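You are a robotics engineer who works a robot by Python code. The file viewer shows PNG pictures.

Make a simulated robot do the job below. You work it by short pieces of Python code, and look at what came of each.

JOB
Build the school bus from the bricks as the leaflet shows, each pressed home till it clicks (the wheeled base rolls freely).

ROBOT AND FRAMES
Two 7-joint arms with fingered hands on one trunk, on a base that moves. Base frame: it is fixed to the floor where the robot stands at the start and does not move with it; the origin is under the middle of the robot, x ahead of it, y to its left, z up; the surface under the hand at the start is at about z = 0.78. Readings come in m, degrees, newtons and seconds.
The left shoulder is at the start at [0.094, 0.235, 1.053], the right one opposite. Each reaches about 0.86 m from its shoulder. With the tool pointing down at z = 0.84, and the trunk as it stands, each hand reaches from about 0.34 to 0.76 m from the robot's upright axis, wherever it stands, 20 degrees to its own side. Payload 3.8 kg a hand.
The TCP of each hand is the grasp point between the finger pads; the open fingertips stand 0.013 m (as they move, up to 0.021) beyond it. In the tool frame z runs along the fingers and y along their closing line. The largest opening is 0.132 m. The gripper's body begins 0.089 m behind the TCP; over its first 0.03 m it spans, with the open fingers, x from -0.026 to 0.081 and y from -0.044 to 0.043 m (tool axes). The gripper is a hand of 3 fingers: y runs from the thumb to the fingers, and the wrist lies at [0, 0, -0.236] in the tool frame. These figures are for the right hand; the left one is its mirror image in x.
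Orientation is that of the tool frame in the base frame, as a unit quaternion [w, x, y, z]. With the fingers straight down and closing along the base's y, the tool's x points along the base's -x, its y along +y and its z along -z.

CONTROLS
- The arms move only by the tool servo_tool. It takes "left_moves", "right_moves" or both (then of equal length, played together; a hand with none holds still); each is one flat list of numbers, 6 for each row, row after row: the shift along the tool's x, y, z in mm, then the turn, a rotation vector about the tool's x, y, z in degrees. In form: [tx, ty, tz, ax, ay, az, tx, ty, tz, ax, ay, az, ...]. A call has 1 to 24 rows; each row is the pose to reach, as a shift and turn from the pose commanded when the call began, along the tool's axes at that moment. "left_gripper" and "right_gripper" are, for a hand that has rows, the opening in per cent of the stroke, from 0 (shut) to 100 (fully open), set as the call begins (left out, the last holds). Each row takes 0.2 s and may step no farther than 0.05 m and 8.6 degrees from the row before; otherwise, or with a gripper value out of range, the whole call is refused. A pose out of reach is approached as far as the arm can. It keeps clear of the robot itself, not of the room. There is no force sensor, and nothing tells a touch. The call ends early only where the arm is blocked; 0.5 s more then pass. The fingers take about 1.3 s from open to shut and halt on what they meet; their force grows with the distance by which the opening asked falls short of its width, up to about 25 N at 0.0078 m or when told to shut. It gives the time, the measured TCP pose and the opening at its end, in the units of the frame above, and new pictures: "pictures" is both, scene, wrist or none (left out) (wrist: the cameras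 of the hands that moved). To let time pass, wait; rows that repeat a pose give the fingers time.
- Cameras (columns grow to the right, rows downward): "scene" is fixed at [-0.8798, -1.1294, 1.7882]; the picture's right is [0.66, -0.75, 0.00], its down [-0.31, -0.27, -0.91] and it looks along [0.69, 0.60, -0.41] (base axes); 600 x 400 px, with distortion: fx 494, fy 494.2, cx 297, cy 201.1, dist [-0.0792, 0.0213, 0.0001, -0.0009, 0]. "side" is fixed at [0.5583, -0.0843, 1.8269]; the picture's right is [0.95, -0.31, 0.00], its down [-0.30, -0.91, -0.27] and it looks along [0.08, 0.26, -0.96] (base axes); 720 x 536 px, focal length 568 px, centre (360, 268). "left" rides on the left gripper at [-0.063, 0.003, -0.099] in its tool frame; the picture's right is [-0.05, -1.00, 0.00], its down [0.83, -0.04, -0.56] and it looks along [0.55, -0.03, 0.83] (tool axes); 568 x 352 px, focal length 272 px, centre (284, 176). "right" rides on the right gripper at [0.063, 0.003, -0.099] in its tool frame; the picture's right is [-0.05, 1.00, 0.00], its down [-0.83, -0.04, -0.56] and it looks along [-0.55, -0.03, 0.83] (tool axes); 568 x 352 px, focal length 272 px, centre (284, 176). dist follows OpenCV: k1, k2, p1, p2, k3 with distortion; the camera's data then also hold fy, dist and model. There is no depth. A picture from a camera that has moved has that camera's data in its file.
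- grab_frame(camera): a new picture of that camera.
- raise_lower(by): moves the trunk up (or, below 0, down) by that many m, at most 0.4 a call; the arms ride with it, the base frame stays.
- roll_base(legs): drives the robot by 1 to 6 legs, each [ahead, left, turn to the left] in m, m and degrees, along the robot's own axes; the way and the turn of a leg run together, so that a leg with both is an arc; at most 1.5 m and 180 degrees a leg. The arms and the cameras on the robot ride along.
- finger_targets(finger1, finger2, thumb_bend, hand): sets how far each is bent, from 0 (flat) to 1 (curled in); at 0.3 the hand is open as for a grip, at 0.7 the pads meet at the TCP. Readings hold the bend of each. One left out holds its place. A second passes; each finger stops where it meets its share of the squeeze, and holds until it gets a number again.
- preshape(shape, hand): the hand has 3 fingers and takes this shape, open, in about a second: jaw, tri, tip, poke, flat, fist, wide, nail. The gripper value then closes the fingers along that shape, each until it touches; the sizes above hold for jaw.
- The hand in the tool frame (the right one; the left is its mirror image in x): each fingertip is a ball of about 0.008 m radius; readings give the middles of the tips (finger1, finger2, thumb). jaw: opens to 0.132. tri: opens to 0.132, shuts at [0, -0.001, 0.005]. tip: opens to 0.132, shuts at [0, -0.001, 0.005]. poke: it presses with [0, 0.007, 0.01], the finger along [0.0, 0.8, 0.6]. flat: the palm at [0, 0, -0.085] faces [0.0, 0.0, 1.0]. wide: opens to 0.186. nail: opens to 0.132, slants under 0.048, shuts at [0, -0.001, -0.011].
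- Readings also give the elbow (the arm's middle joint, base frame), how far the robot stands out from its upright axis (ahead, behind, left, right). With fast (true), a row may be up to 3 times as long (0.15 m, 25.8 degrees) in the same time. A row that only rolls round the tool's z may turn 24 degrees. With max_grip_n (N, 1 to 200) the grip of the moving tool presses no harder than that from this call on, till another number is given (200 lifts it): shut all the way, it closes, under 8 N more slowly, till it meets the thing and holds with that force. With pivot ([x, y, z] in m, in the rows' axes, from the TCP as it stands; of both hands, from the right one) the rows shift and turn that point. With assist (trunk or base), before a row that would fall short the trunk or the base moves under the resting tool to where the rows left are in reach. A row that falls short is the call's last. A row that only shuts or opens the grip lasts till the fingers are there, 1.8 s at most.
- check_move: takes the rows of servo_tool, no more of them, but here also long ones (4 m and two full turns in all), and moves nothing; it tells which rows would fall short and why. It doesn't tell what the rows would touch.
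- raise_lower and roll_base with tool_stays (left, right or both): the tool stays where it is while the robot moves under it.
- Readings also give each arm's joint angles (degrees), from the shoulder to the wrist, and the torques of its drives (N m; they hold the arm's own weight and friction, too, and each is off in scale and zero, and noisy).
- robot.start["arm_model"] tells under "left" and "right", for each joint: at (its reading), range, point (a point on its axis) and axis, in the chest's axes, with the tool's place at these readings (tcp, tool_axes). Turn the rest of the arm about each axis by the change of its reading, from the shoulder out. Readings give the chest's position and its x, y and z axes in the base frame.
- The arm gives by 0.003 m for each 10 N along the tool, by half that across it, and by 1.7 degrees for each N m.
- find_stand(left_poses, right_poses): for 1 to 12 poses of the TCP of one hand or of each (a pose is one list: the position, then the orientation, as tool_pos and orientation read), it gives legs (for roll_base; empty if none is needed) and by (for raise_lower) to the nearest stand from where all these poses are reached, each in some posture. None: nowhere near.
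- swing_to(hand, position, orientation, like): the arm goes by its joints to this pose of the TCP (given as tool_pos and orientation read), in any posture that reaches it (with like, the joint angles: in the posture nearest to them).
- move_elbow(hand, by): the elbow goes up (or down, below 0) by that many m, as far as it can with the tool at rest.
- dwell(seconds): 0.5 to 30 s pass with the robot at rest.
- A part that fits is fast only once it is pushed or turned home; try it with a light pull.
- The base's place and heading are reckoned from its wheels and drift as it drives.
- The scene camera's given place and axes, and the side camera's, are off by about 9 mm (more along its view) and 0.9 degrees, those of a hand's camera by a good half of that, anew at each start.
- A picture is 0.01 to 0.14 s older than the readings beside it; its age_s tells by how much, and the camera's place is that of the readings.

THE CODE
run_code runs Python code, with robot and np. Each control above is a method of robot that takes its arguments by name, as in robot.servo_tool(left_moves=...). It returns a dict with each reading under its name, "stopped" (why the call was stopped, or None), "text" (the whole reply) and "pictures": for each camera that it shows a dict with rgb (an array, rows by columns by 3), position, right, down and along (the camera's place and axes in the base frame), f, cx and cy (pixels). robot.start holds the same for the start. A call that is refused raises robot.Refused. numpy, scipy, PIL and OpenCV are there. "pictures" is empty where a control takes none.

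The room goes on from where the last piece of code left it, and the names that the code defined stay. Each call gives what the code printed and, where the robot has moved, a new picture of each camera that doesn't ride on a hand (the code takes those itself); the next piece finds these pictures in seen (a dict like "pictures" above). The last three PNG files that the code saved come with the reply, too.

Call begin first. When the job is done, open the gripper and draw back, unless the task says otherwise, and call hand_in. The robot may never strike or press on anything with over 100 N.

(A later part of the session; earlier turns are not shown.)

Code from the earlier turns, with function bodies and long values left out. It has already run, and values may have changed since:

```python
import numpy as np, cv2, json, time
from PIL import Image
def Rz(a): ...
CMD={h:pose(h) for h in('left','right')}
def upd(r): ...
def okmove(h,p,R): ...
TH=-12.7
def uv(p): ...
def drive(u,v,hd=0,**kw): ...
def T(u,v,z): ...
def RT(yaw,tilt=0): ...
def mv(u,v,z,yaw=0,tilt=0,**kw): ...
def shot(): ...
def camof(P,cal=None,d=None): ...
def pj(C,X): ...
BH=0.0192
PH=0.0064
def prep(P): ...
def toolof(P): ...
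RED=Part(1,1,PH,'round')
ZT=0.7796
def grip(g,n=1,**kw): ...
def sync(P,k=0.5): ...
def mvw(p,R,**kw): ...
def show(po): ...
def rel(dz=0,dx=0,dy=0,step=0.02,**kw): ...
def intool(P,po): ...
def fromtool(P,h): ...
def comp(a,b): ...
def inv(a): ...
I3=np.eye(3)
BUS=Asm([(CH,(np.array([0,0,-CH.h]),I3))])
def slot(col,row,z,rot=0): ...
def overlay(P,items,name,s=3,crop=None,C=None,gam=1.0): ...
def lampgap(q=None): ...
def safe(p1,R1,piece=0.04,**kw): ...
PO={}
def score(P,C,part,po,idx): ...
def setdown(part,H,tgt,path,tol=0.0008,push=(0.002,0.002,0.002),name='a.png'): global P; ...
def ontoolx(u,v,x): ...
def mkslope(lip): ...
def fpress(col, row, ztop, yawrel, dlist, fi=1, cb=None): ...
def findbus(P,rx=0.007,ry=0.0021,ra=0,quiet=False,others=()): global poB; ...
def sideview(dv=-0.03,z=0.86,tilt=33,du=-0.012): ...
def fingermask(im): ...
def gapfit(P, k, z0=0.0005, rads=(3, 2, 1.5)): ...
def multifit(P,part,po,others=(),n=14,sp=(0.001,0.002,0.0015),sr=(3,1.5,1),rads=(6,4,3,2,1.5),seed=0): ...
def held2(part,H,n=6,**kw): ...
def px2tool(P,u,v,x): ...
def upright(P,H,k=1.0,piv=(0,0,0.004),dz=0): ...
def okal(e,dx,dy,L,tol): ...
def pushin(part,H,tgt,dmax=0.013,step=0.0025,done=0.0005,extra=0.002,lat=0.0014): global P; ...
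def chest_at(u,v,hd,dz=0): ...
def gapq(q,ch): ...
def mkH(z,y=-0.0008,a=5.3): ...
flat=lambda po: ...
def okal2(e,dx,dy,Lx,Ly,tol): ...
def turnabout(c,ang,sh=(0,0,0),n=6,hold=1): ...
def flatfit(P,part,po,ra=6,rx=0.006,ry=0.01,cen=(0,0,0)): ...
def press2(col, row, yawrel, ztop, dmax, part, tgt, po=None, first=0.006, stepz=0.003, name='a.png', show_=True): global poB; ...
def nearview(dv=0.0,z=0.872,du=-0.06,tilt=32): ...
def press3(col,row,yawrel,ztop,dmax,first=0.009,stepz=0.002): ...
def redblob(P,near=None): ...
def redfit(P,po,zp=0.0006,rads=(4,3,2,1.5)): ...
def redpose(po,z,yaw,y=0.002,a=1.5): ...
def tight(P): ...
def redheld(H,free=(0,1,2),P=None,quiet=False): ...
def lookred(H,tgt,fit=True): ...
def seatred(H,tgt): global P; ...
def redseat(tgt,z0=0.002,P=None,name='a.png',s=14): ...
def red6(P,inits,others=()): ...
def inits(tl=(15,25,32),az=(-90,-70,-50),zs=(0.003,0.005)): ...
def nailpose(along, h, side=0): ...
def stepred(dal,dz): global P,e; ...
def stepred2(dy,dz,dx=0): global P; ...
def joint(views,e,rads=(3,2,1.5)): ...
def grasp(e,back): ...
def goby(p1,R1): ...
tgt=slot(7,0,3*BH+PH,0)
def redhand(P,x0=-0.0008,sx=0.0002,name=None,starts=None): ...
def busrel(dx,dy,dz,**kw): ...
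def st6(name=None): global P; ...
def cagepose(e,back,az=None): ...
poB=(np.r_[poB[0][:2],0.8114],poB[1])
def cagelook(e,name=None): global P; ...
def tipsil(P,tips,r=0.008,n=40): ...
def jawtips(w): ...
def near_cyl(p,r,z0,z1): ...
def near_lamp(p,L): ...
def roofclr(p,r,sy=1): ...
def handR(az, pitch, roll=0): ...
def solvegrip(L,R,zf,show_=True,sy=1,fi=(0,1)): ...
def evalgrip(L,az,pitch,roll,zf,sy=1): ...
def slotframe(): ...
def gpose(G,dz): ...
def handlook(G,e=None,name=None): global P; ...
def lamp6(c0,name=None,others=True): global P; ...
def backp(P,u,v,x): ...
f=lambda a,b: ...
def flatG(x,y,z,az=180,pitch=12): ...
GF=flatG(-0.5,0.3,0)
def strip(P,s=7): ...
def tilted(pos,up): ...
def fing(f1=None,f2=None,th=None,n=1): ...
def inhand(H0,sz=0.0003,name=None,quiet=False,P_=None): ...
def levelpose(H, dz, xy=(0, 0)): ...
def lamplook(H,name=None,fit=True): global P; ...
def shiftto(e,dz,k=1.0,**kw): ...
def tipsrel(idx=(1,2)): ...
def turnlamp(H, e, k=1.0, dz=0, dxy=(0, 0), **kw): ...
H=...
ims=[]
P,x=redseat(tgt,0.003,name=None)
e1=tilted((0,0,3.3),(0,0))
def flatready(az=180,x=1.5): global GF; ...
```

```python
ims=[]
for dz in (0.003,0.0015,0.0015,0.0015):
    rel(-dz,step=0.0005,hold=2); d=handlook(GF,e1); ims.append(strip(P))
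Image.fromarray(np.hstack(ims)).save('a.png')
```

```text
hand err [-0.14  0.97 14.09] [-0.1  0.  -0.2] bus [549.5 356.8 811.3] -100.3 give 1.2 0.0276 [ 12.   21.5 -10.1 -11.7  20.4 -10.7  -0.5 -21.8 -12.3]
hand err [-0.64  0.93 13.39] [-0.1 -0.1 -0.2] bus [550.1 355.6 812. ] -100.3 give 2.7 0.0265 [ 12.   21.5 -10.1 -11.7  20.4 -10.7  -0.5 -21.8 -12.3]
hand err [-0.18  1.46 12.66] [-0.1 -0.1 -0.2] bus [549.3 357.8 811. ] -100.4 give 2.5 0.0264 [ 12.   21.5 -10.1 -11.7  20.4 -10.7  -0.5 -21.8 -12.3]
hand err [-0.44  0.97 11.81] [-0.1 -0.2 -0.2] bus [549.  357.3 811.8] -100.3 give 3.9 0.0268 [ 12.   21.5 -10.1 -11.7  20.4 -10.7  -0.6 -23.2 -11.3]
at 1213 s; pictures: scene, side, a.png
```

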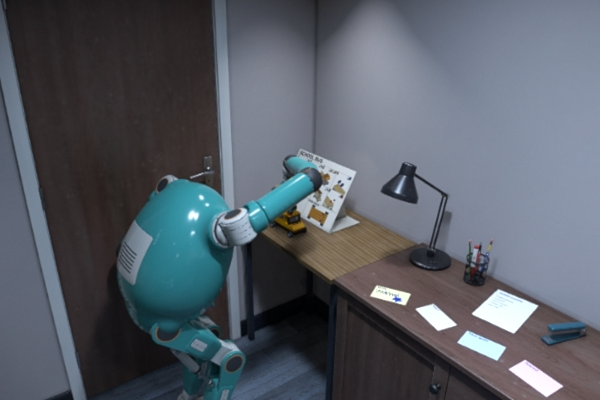

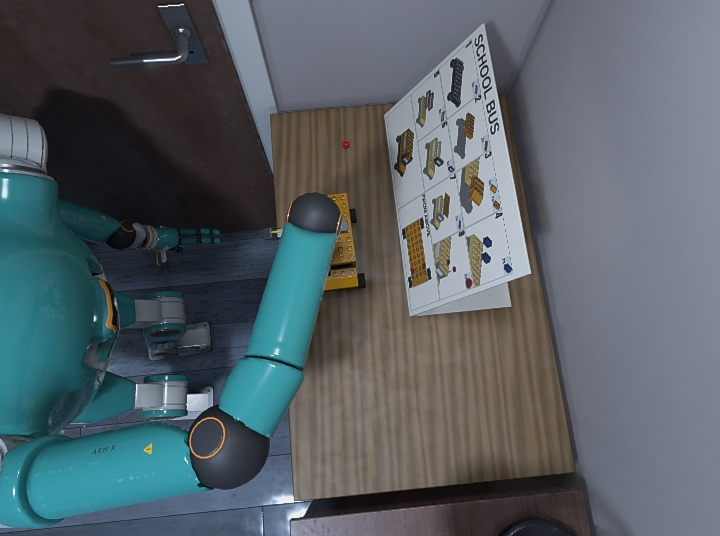

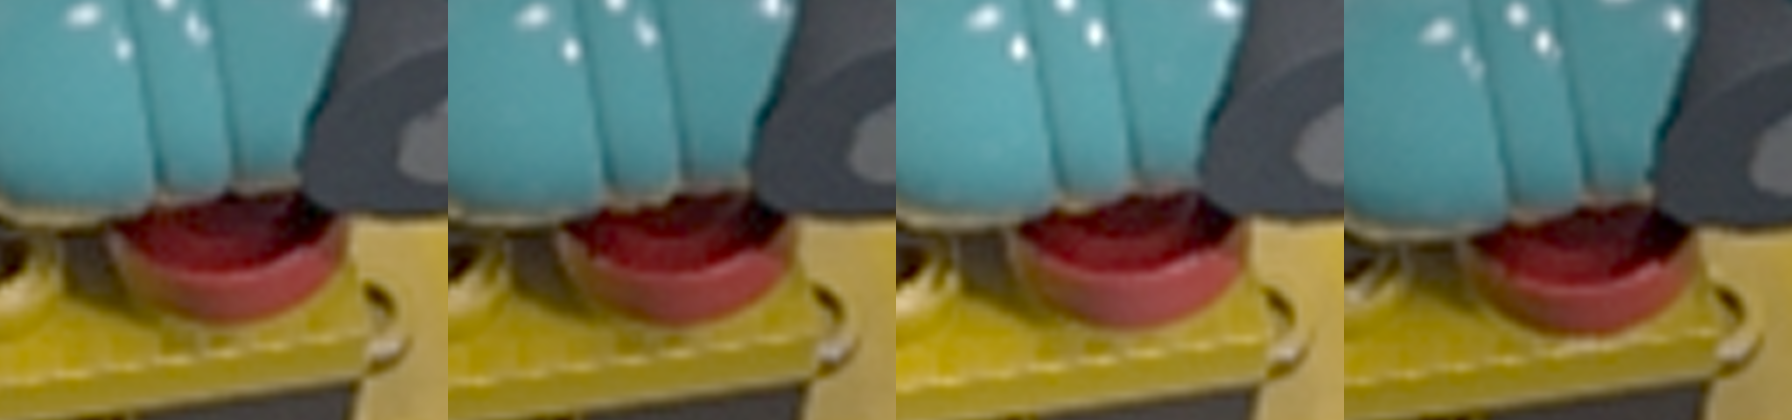

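```python
ims=[]
for k,dz in enumerate((0.0015,0.0015,0.0015)):
    busrel(0,-0.0006*(k==0),-dz,step=0.0005,hold=2); d=handlook(GF,e1); ims.append(strip(P))
Image.fromarray(np.hstack(ims)).save('a.png')
```

```text
hand err [ 0.41  0.57 10.64] [-0.  -0.2 -0.1] bus [549.5 359.3 811.1] -100.2 give 3.6 0.0266 [ 12.   21.5 -10.1 -11.7  20.4 -10.7  -0.1 -22.3 -12.9]
hand err [-0.2   0.69 10.85] [ 0.  -0.3 -0.2] bus [550.  357.8 811.5] -100.3 give 5.6 0.0264 [ 12.   21.5 -10.1 -11.7  20.4 -10.7  -0.2 -22.4 -12.4]
hand err [ 0.41  0.71 10.69] [ 0.  -0.3 -0.2] bus [549.5 357.9 811.7] -100.3 give 7.2 0.0269 [ 12.   21.5 -10.1 -11.7  20.4 -10.7  -0.2 -22.4 -12.4]
at 1217 s; pictures: scene, side, a.png
```

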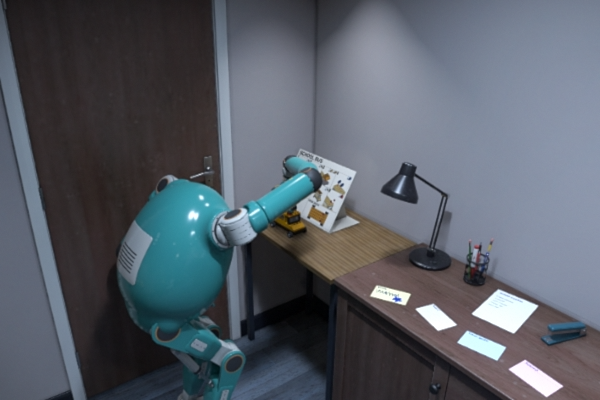

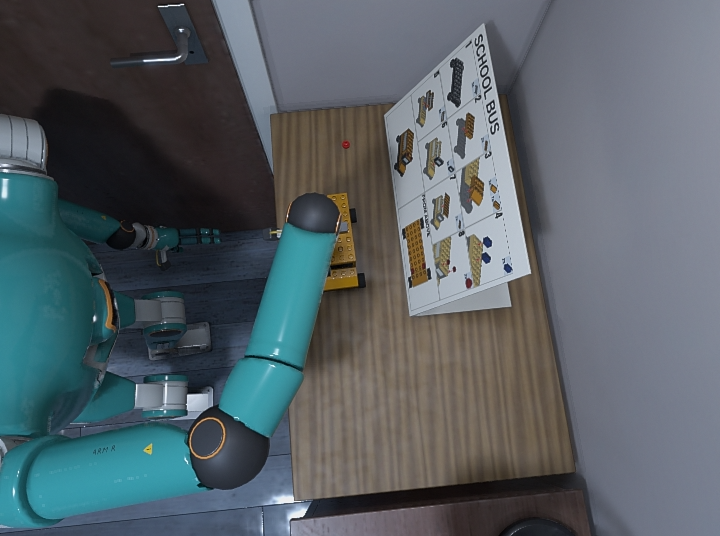

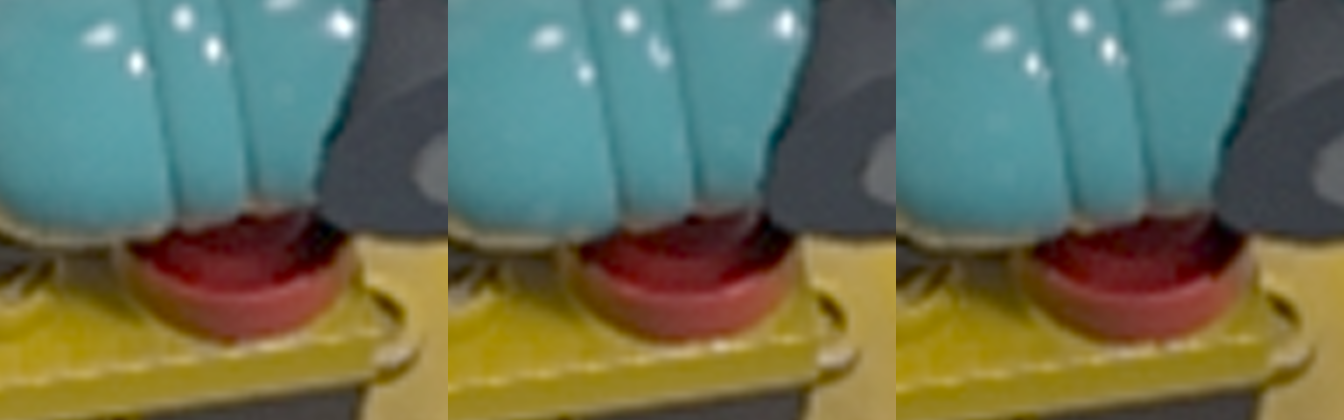

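```python
rel(0.009,step=0.002); rel(0.03,step=0.01)
upd(robot.preshape(shape='jaw',hand='right'))
c=uv(comp(poB,tgt)[0])
mv(c[0]-0.03,c[1],0.93,2,10); mv(c[0]-0.035,c[1]+0.0,0.885,2,32,hold=2)
P=shot(); findbus(P,0.007,0.0021,1); P,x=redseat(tgt,0.0,P=P)
```

```text
bus uvz [549.4 355.4 812.6] yaw -87.67 tilt [0.01 0.09] (0.29, 1783)
lamp gap 0.02 tilt [-1.6 -0.8] 0.49 64 bus uvz [549.4 355.4 812.6] yaw -87.67 tilt [0.   0.09]
at 1223 s; pictures: scene, side, a.png
```

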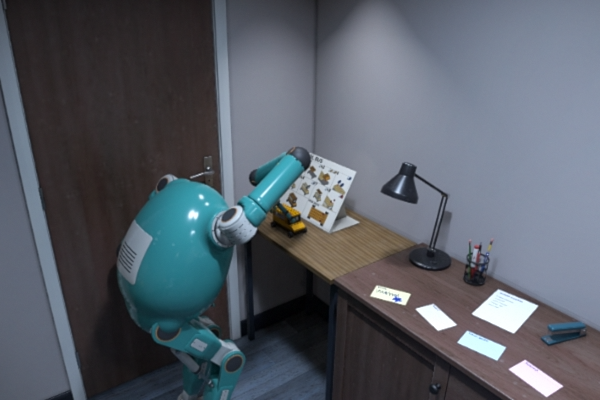

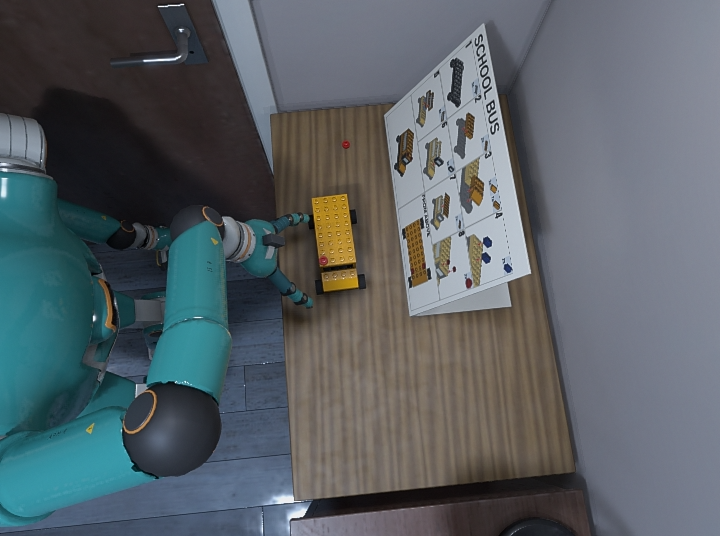

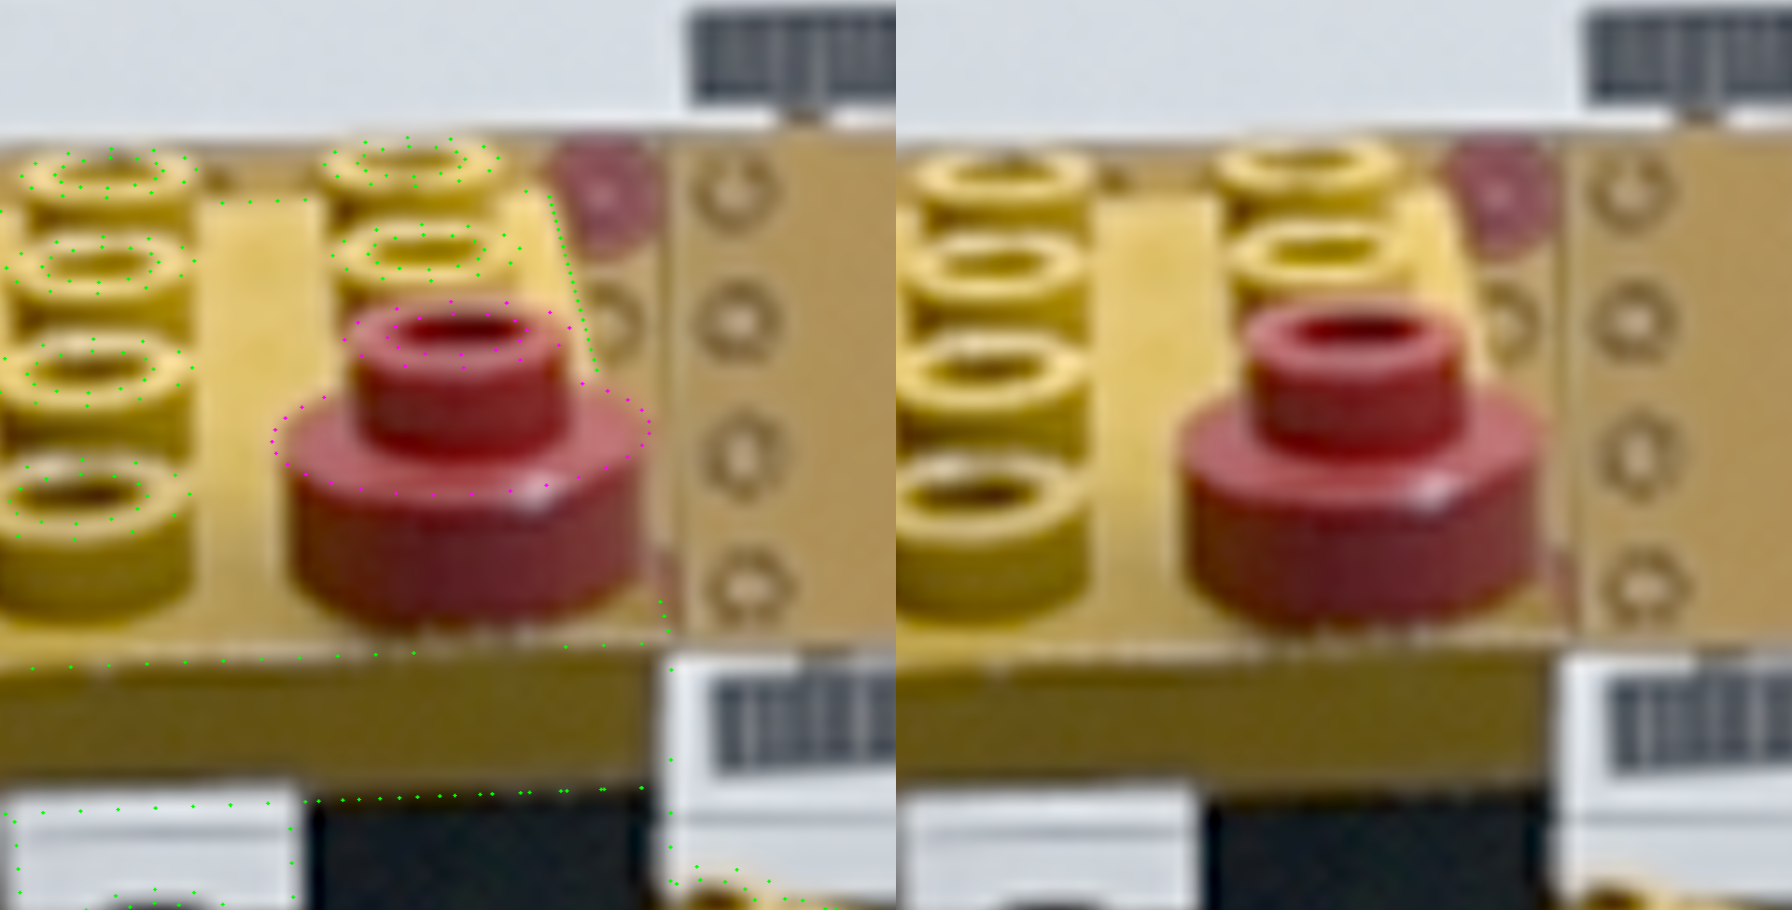

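```python
BUS.add(RED,tgt)
mv(c[0]-0.03,c[1],0.94,2,10); r=mv(0.52,0.36,0.96,0,0)
print(show(PO['red1']),r['robot x, y, heading'],r['stands out'],uv(r['left_elbow']),uv(r['left_tool_pos']))
```

```text
uvz [590.8 577.7 779.5] yaw 12.70 tilt [-0. -0.] [0.0606, 0.2338, -11.8] [0.565, 0.28, 0.366, 0.303] [-0.1272  0.5435  0.7924] [0.169  0.5461 0.3506]
at 1225 s; pictures: scene, side
```

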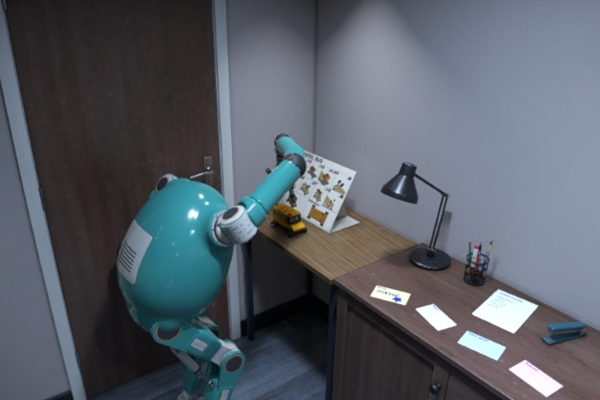

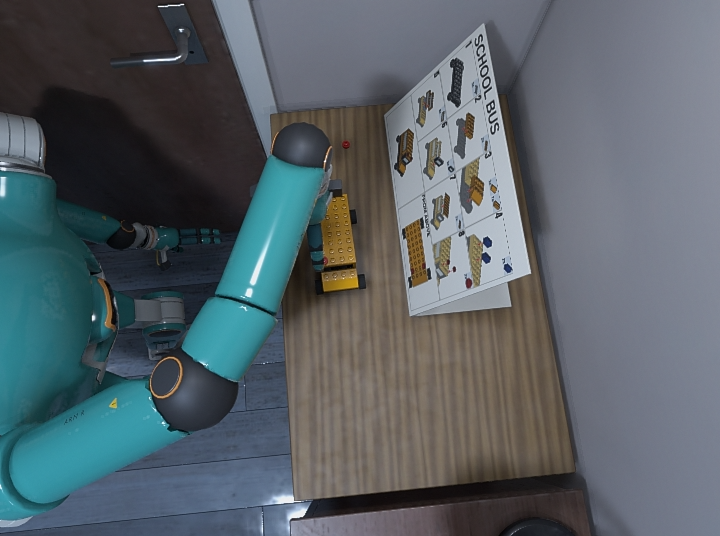

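```python
mv(0.50,0.27,0.96,0,0)
upd(robot.preshape(shape='nail',hand='right')); grip(22,3,max_grip_n=25)
r=drive(0.1135,0.234,27); print(r['stopped'],uv(r['right_tool_pos']),uv(r['right_elbow']),lampgap())
tgt=slot(7,3,3*BH+PH,0); SY=-1
for yw in (-10,0,10,27,45,60):
    print(yw,okmove('right',*redpose(PO['red1'],-0.003,yw)),okmove('right',*redpose(PO['red1'],0.08,yw)),okmove('right',comp(poB,tgt)[0]+[0,0,0.001],RT(yw,0)))
```

```text
base [0.1641, 0.2019, 14.0] [0.1157 0.233  0.    ] [0.539, 0.28, 0.367, 0.321]
None [0.5458 0.4751 0.9609] [0.5699 0.1767 1.214 ] 0.256
-10 True True True
0 True True True
10 True True True
27 True True True
45 True True True
60 True True True
at 1232 s; pictures: scene, side
```

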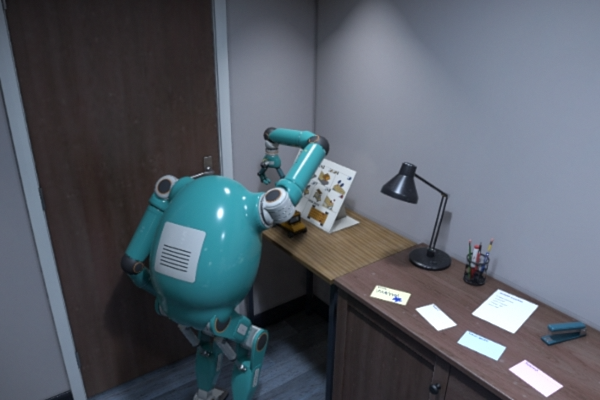

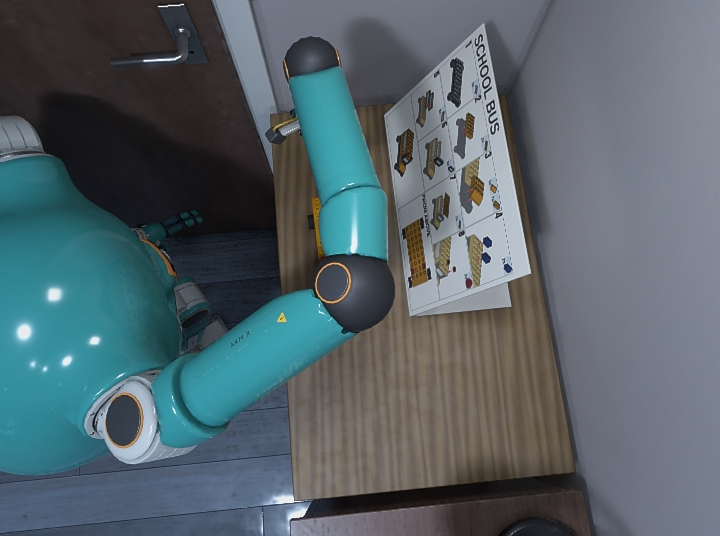

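```python
YW=45
po=PO['red1']
p1,R1=redpose(po,-0.003,YW)
safe(p1+[0,0,0.13],R1); safe(p1+[0,0,0.05],R1); mvw(p1+[0,0,0.035],R1,hold=2)
def findred(po,name=None):
    global P
    P=prep(shot()); C=camof(P); q=pj(C,(po[0]+[0,0,0.005])[None])[0]; cen,st=redblob(P,q)
    d=C[1]@np.array([(cen[0]-283.5)/C[2],(cen[1]-175.5)/C[2],1]); X=C[0]+d*(ZT+0.005-C[0][2])/d[2]
    tight(P); po,qq=redfit(P,(np.r_[X[:2],ZT],I3),zp=0.0003); print(show(po),qq,'in tool',(intool(P,po)[0]*1000).round(2),st)
    if name:
        u_,v_=cen.astype(int); overlay(P,[(RED,po)],name,8,(max(0,u_-60),max(0,v_-50),u_+60,v_+40),gam=0.6)
    return po
po=findred(po,'a.png'); sync(P,0.7); Image.fromarray(P['rgb']).resize((1136,704)).save('f.png')
```

```text
at [0.5936 0.5764 0.9055] elbow [0.5411 0.2778 1.1412] gap 0.293 [134.6, 19.4, -90.6, 49.2, 112.2, -87.6, -50.8]
at [0.5944 0.5751 0.8242] elbow [0.5466 0.2792 1.1039] gap 0.293 [129.0, 18.6, -95.0, 52.5, 110.5, -79.3, -49.2]
uvz [590.9 577.3 779.5] yaw 12.70 tilt [ 0.   -0.01] (0.29, 71) in tool [ 1.73  3.29 31.84] [264 189  30  31 729]
at 1239 s; pictures: scene, side, a.png, f.png
```

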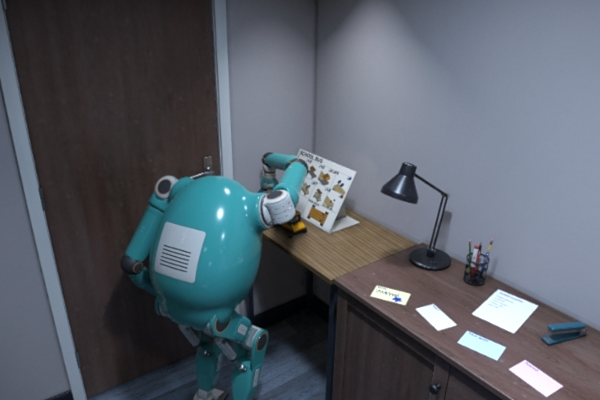

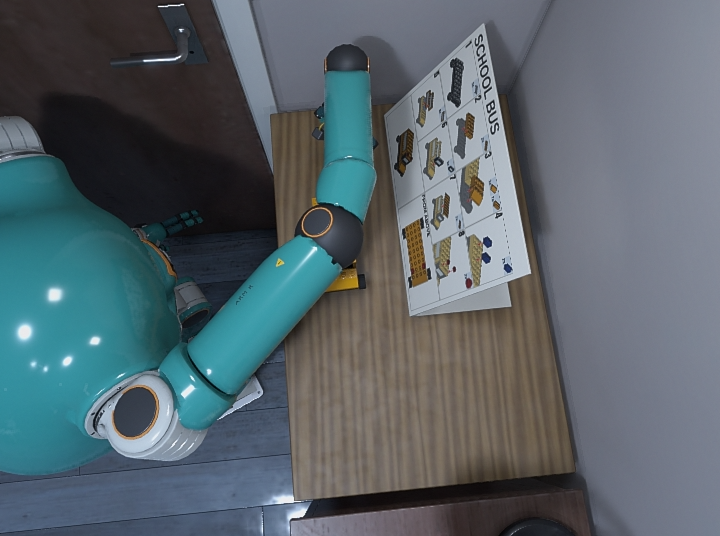

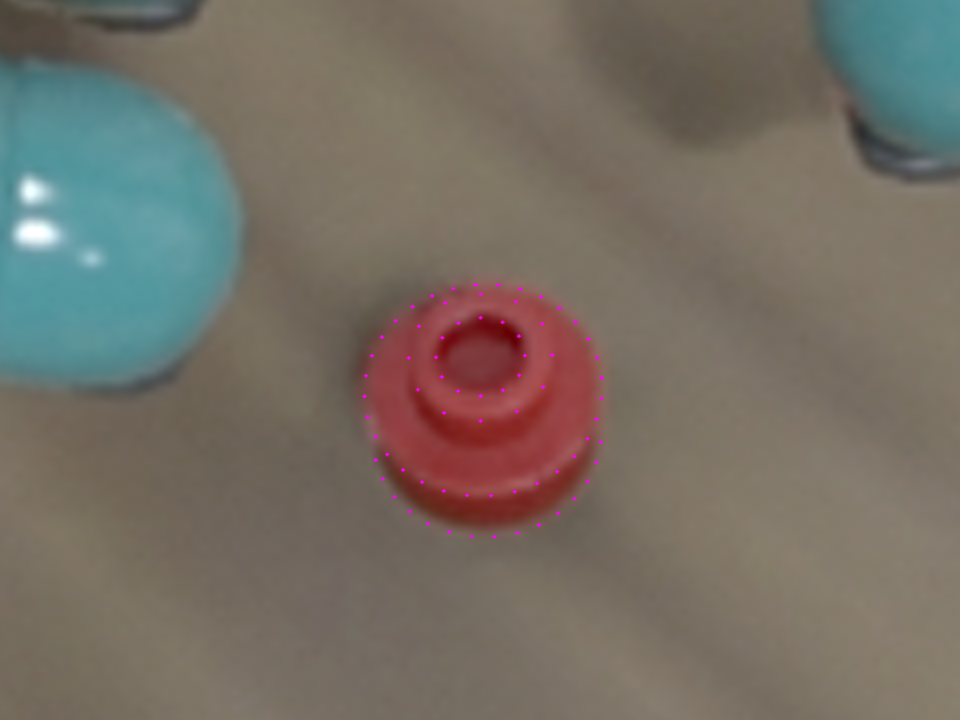

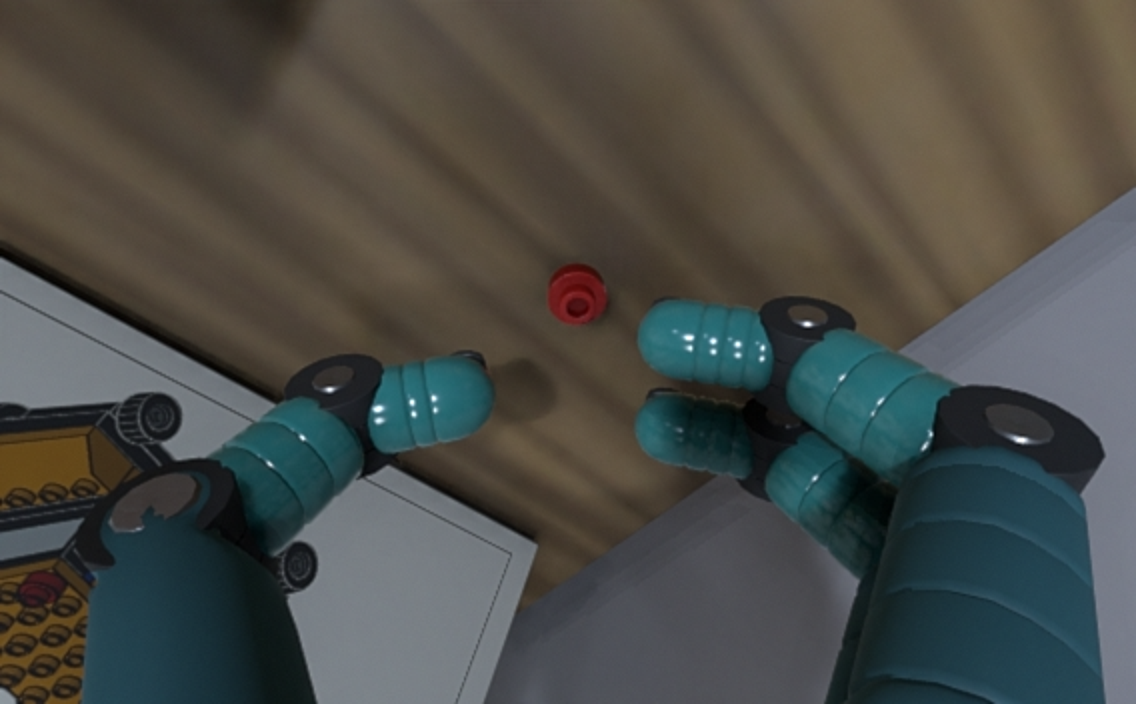

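```python
grip(16,2)
def rp(z): 
    h=mkH(z,0.001,1.5); return comp((np.r_[po[0][:2],ZT],Rz(TH+YW)),inv((h[0]+[-0.0005,0,0],h[1])))
for z in (0.014,0.005,0.001):
    goby(*rp(z)); po=findred(po,'a.png')
for k in range(3):
    r=rel(-0.0013,step=0.001,hold=2); po=findred(po,'a.png'); print('cmd %.1f tcp %.1f'%((CMD['right'][0][2]-ZT)*1000,(toolof(P)[0][2]-ZT)*1000),r['right_fingertips'])
```

```text
uvz [590.6 577.7 779.5] yaw 12.70 tilt [ 0.   -0.01] (0.32, 68) in tool [-0.9   0.46 13.33] [267 166  34  33 873]
uvz [590.4 577.1 779.6] yaw 12.70 tilt [-0.01 -0.  ] (0.38, 67) in tool [-1.17  0.38  5.77] [267 155  35  36 966]
uvz [590.7 577.2 779.5] yaw 12.70 tilt [-0.02  0.  ] (0.31, 67) in tool [0.27 0.45 1.04] [ 266  151   36   37 1049]
uvz [589.5 576.5 779.5] yaw 12.70 tilt [-0.01  0.  ] (0.24, 67) in tool [ 0.94  0.52 -0.95] [ 265  150   37   37 1060]
cmd -0.3 tcp -1.0 [[0.0117, 0.0186, -0.0111], [-0.0124, 0.0188, -0.0103], [-0.0002, -0.02, -0.0119]]
uvz [590.2 577.6 779.5] yaw 12.70 tilt [-0.02  0.  ] (0.28, 66) in tool [ 0.37  0.44 -1.24] [ 265  148   38   37 1078]
cmd -1.6 tcp -1.3 [[0.0117, 0.0186, -0.0111], [-0.0124, 0.0188, -0.0103], [-0.0002, -0.02, -0.0119]]
uvz [591.5 577.4 779.6] yaw 12.70 tilt [-0.01 -0.01] (0.25, 66) in tool [-0.04  0.47 -1.72] [ 265  147   38   37 1092]
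cmd -2.9 tcp -1.8 [[0.0117, 0.0186, -0.0111], [-0.0124, 0.0188, -0.0103], [-0.0002, -0.02, -0.0119]]
at 1245 s; pictures: scene, side, a.png
```

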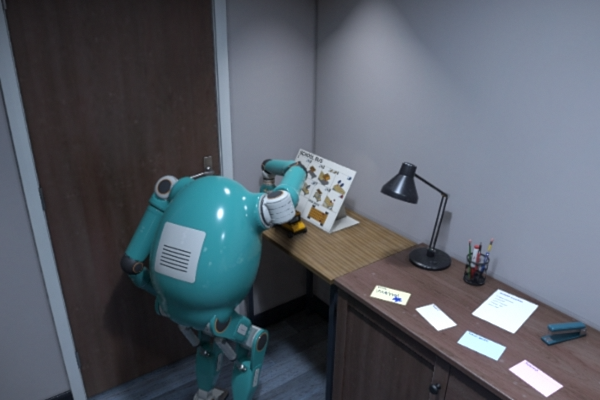

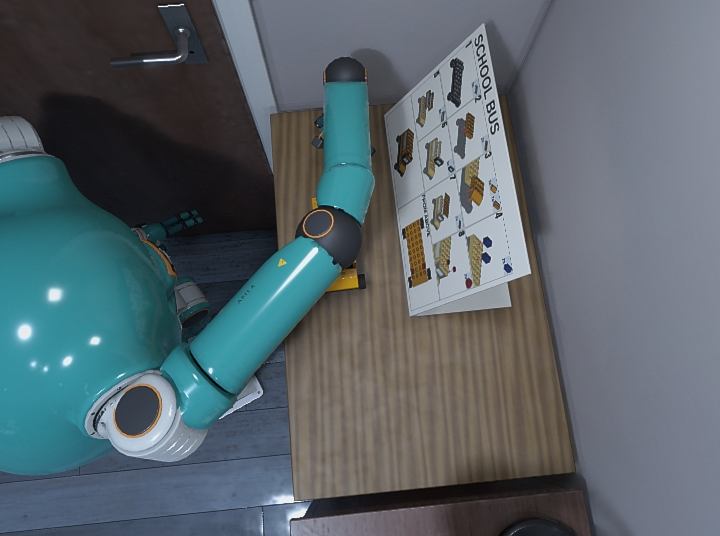

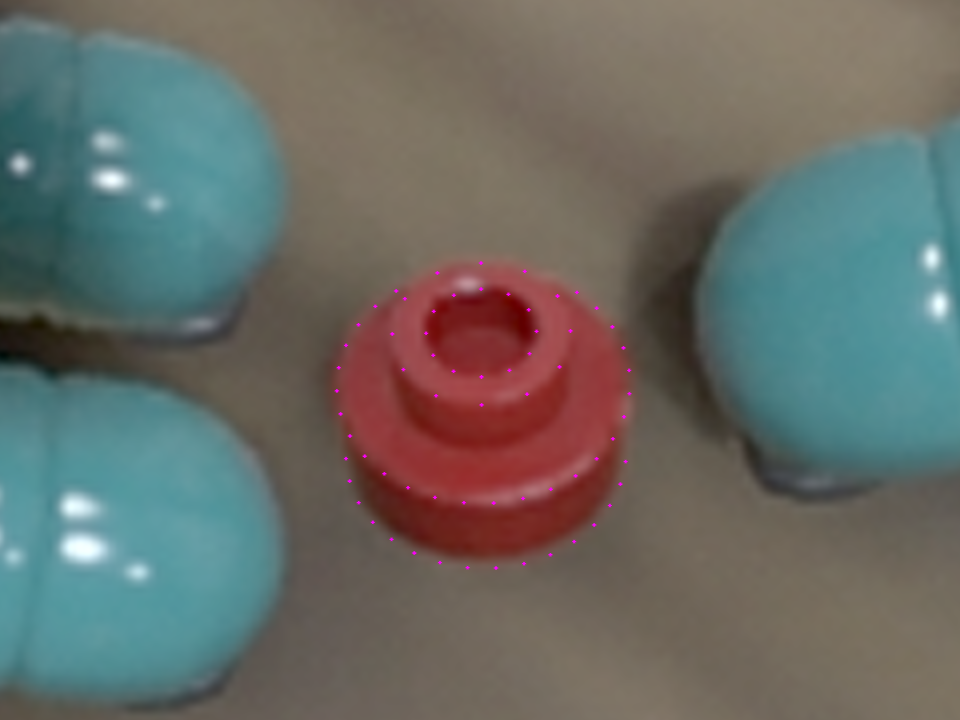

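```python
r=rel(0.002,step=0.001,hold=1)
r=grip(0,2,max_grip_n=5); P=shot(); print('tcp %.1f'%((toolof(P)[0][2]-ZT)*1000),r['right_width'],r['right_fingertips'])
zg=toolof(P)[0][2]-ZT
H0=mkH(zg,0.0008,1.5); H0=(H0[0]+[-0.0005,0,0],H0[1]); H=inhand(H0,P_=P)
rel(0.008,step=0.008,hold=1); P=shot(); H=inhand(H,P_=P); H1,img=redhand(P,name='a.png')
```

```text
tcp 0.2 0.0048 [[0.0126, 0.0104, -0.0099], [-0.0117, 0.01, -0.0111], [0.0, -0.0128, -0.0123]]
   in hand [-1.21  1.09  0.24] [ 0.054 -0.012 -0.998] 0.3 42 36.4 [-11.7  10.  -11.1   0.  -12.8 -12.3]
   in hand [-1.2   0.93  0.24] [ 0.053  0.008 -0.999] 0.28 41 34.6 [-11.7  10.  -11.1   0.  -12.8 -12.3]
in tool [-0.87  0.53 -0.8 ] up [4.96 2.97] xaxis [-0.9962  0.0022 -0.0866] 0.24 43 34.7 w 0.0047
at 1248 s; pictures: scene, side, a.png
```

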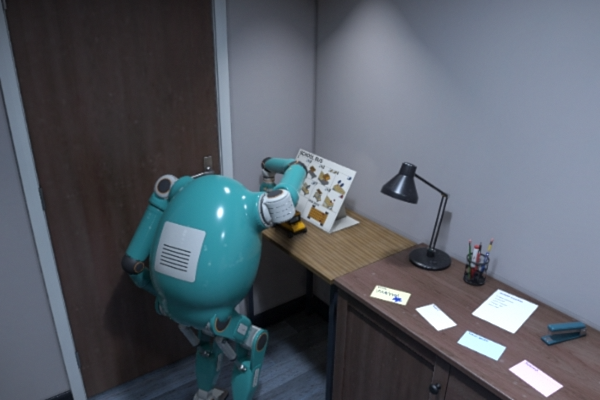

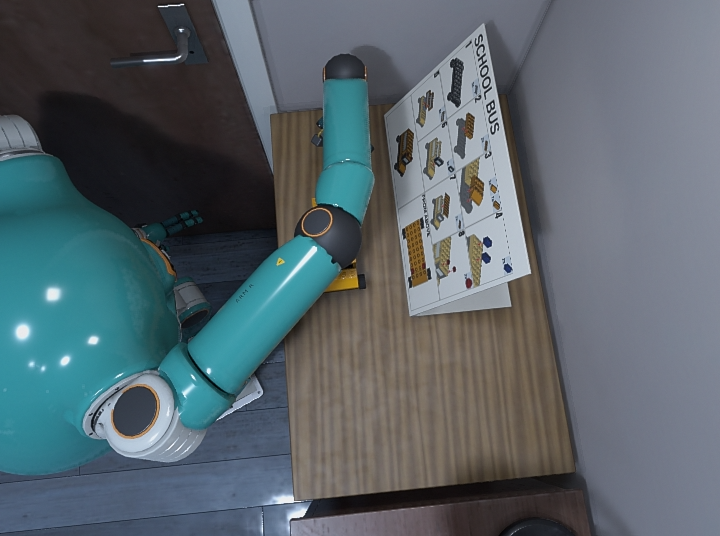

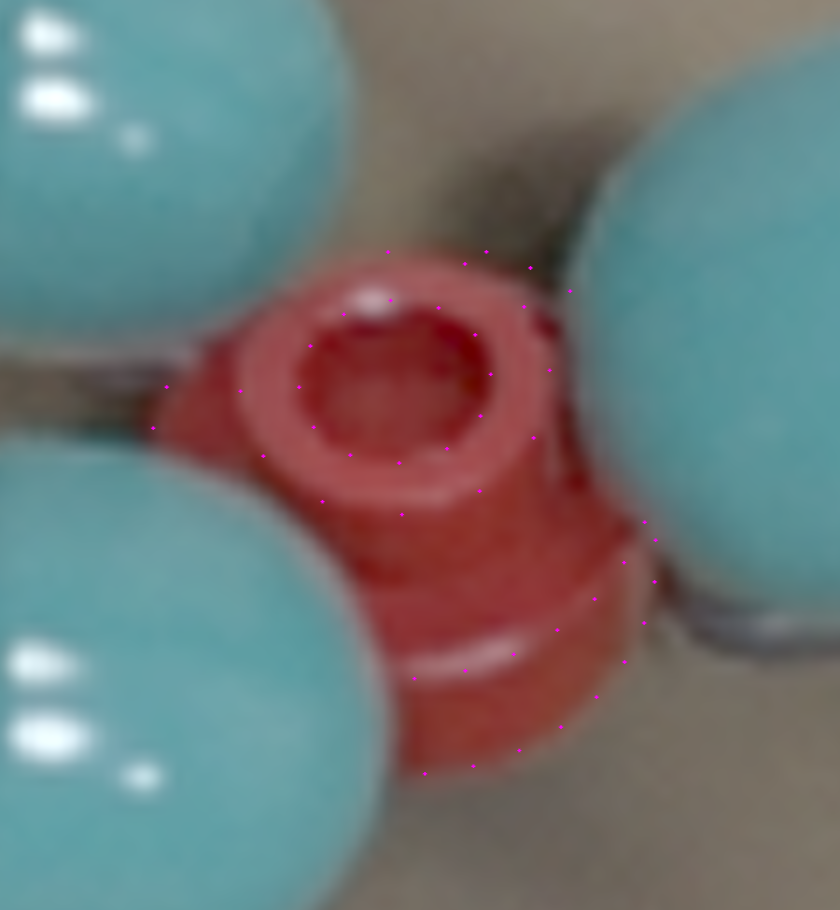

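```python
ims=[]
for k in range(3):
    upd(robot.dwell(seconds=3)); P=shot(); H=inhand(H,P_=P); H1,img=redhand(P); ims.append(overlay(P,[],None,8,(255,130,315,195),gam=0.6))
Image.fromarray(np.hstack(ims)).save('a.png')
```

```text
in hand [-1.2   0.67  0.25] [ 0.065 -0.003 -0.998] 0.28 40 36.3 [-12.4   8.6  -9.8   0.  -12.8 -12.3]
in tool [-0.84  0.91  0.1 ] up [ 2.49 -1.36] xaxis [-0.9991 -0.0005 -0.0434] 0.25 39 36.1 w 0.0043
   in hand [-1.3   0.53  0.25] [ 0.072  0.013 -0.997] 0.26 43 36.7 [-12.4   8.6  -9.8   0.  -12.8 -12.3]
in tool [-0.88  0.53 -0.42] up [4.32 0.89] xaxis [-0.9972  0.0006 -0.0753] 0.21 41 36.6 w 0.0043
   in hand [-1.3   0.5   0.25] [ 0.072  0.016 -0.997] 0.25 42 35.9 [-12.4   8.6  -9.8   0.  -12.8 -12.3]
in tool [-0.85  0.6  -0.48] up [4.48 0.46] xaxis [-0.9969  0.0003 -0.0781] 0.24 40 36.1 w 0.0043
at 1257 s; pictures: scene, side, a.png
```

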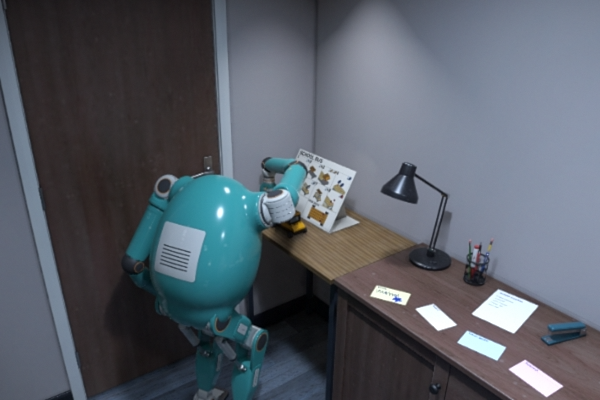

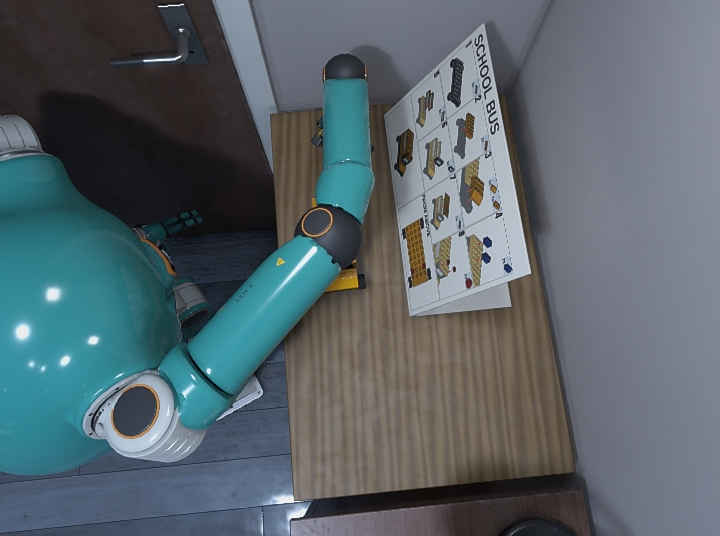

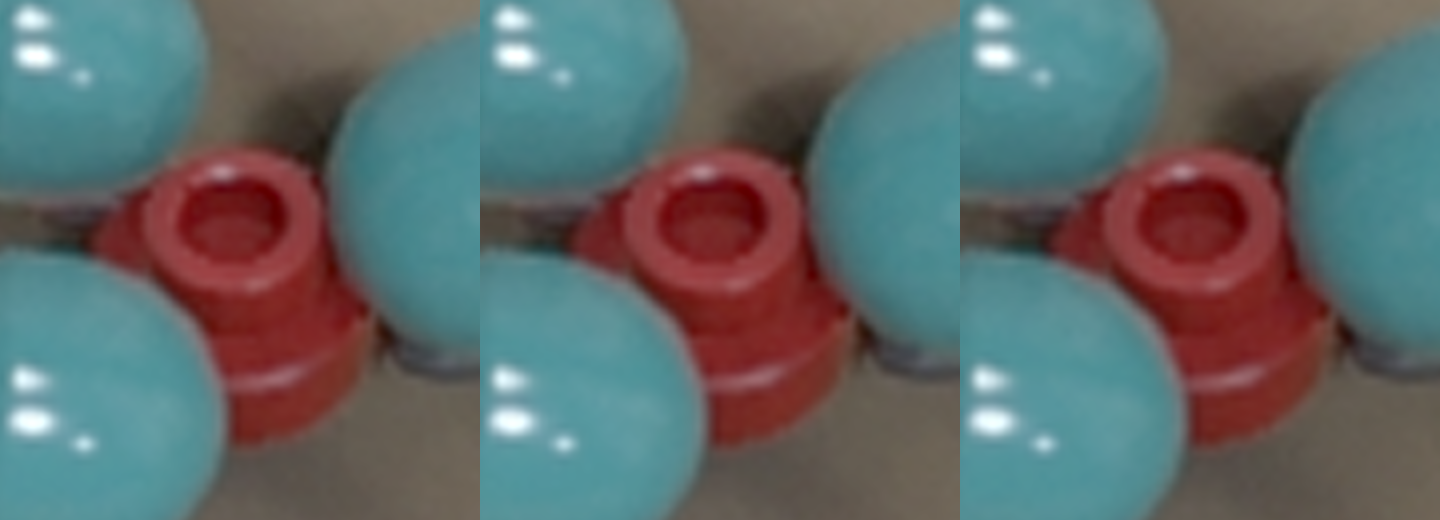

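```python
H=(np.array([-0.00105,0.00055,-0.0002]),H[1])
p0,R0=CMD['right']; safe([p0[0],p0[1],0.912],R0,piece=0.05)
c=uv(comp(poB,tgt)[0]); print(c)
safe(T(c[0],c[1]+0.12,0.912),RT(20,0),piece=0.06); safe(T(c[0],c[1],0.908),RT(-7,0),piece=0.06); rel(0,hold=2)
P=shot(); findbus(P,0.008,0.005,1.5,others=[(RED,fromtool(P,H))]); sync(P,0.7)
H,e=lamplook(H,'a.png'); overlay(P,[(BUS,poB)],'f.png',2,gam=0.7)
```

```text
at [0.591  0.5746 0.9135] elbow [0.5395 0.2764 1.1469] gap 0.294 [135.2, 20.0, -90.3, 50.5, 112.5, -87.8, -50.4]
[0.575  0.3165 0.8767]
at [0.574  0.4363 0.9121] elbow [0.5917 0.1406 1.1952] gap 0.23 [140.0, 47.4, -96.6, 94.9, 114.2, -78.6, -11.1]
at [0.5731 0.3187 0.907 ] elbow [0.5909 0.0281 1.2067] gap 0.135 [143.6, 67.7, -102.7, 116.7, 112.7, -75.1, 15.8]
bus uvz [550.5 351.2 812.4] yaw -87.92 tilt [ 0.13 -0.02] (0.28, 1550)
   in hand [-1.06  0.21 -0.2 ] [ 0.115 -0.147 -0.982] 0.28 36 30.9 [-11.9   8.7 -11.    0.2 -13.4 -11.7]
lamp err [-6.17 -1.94 30.56] up [ 0.126 -0.133] bus [550.5 351.2 812.4] give -1.0
at 1266 s; pictures: scene, side, a.png, f.png
```

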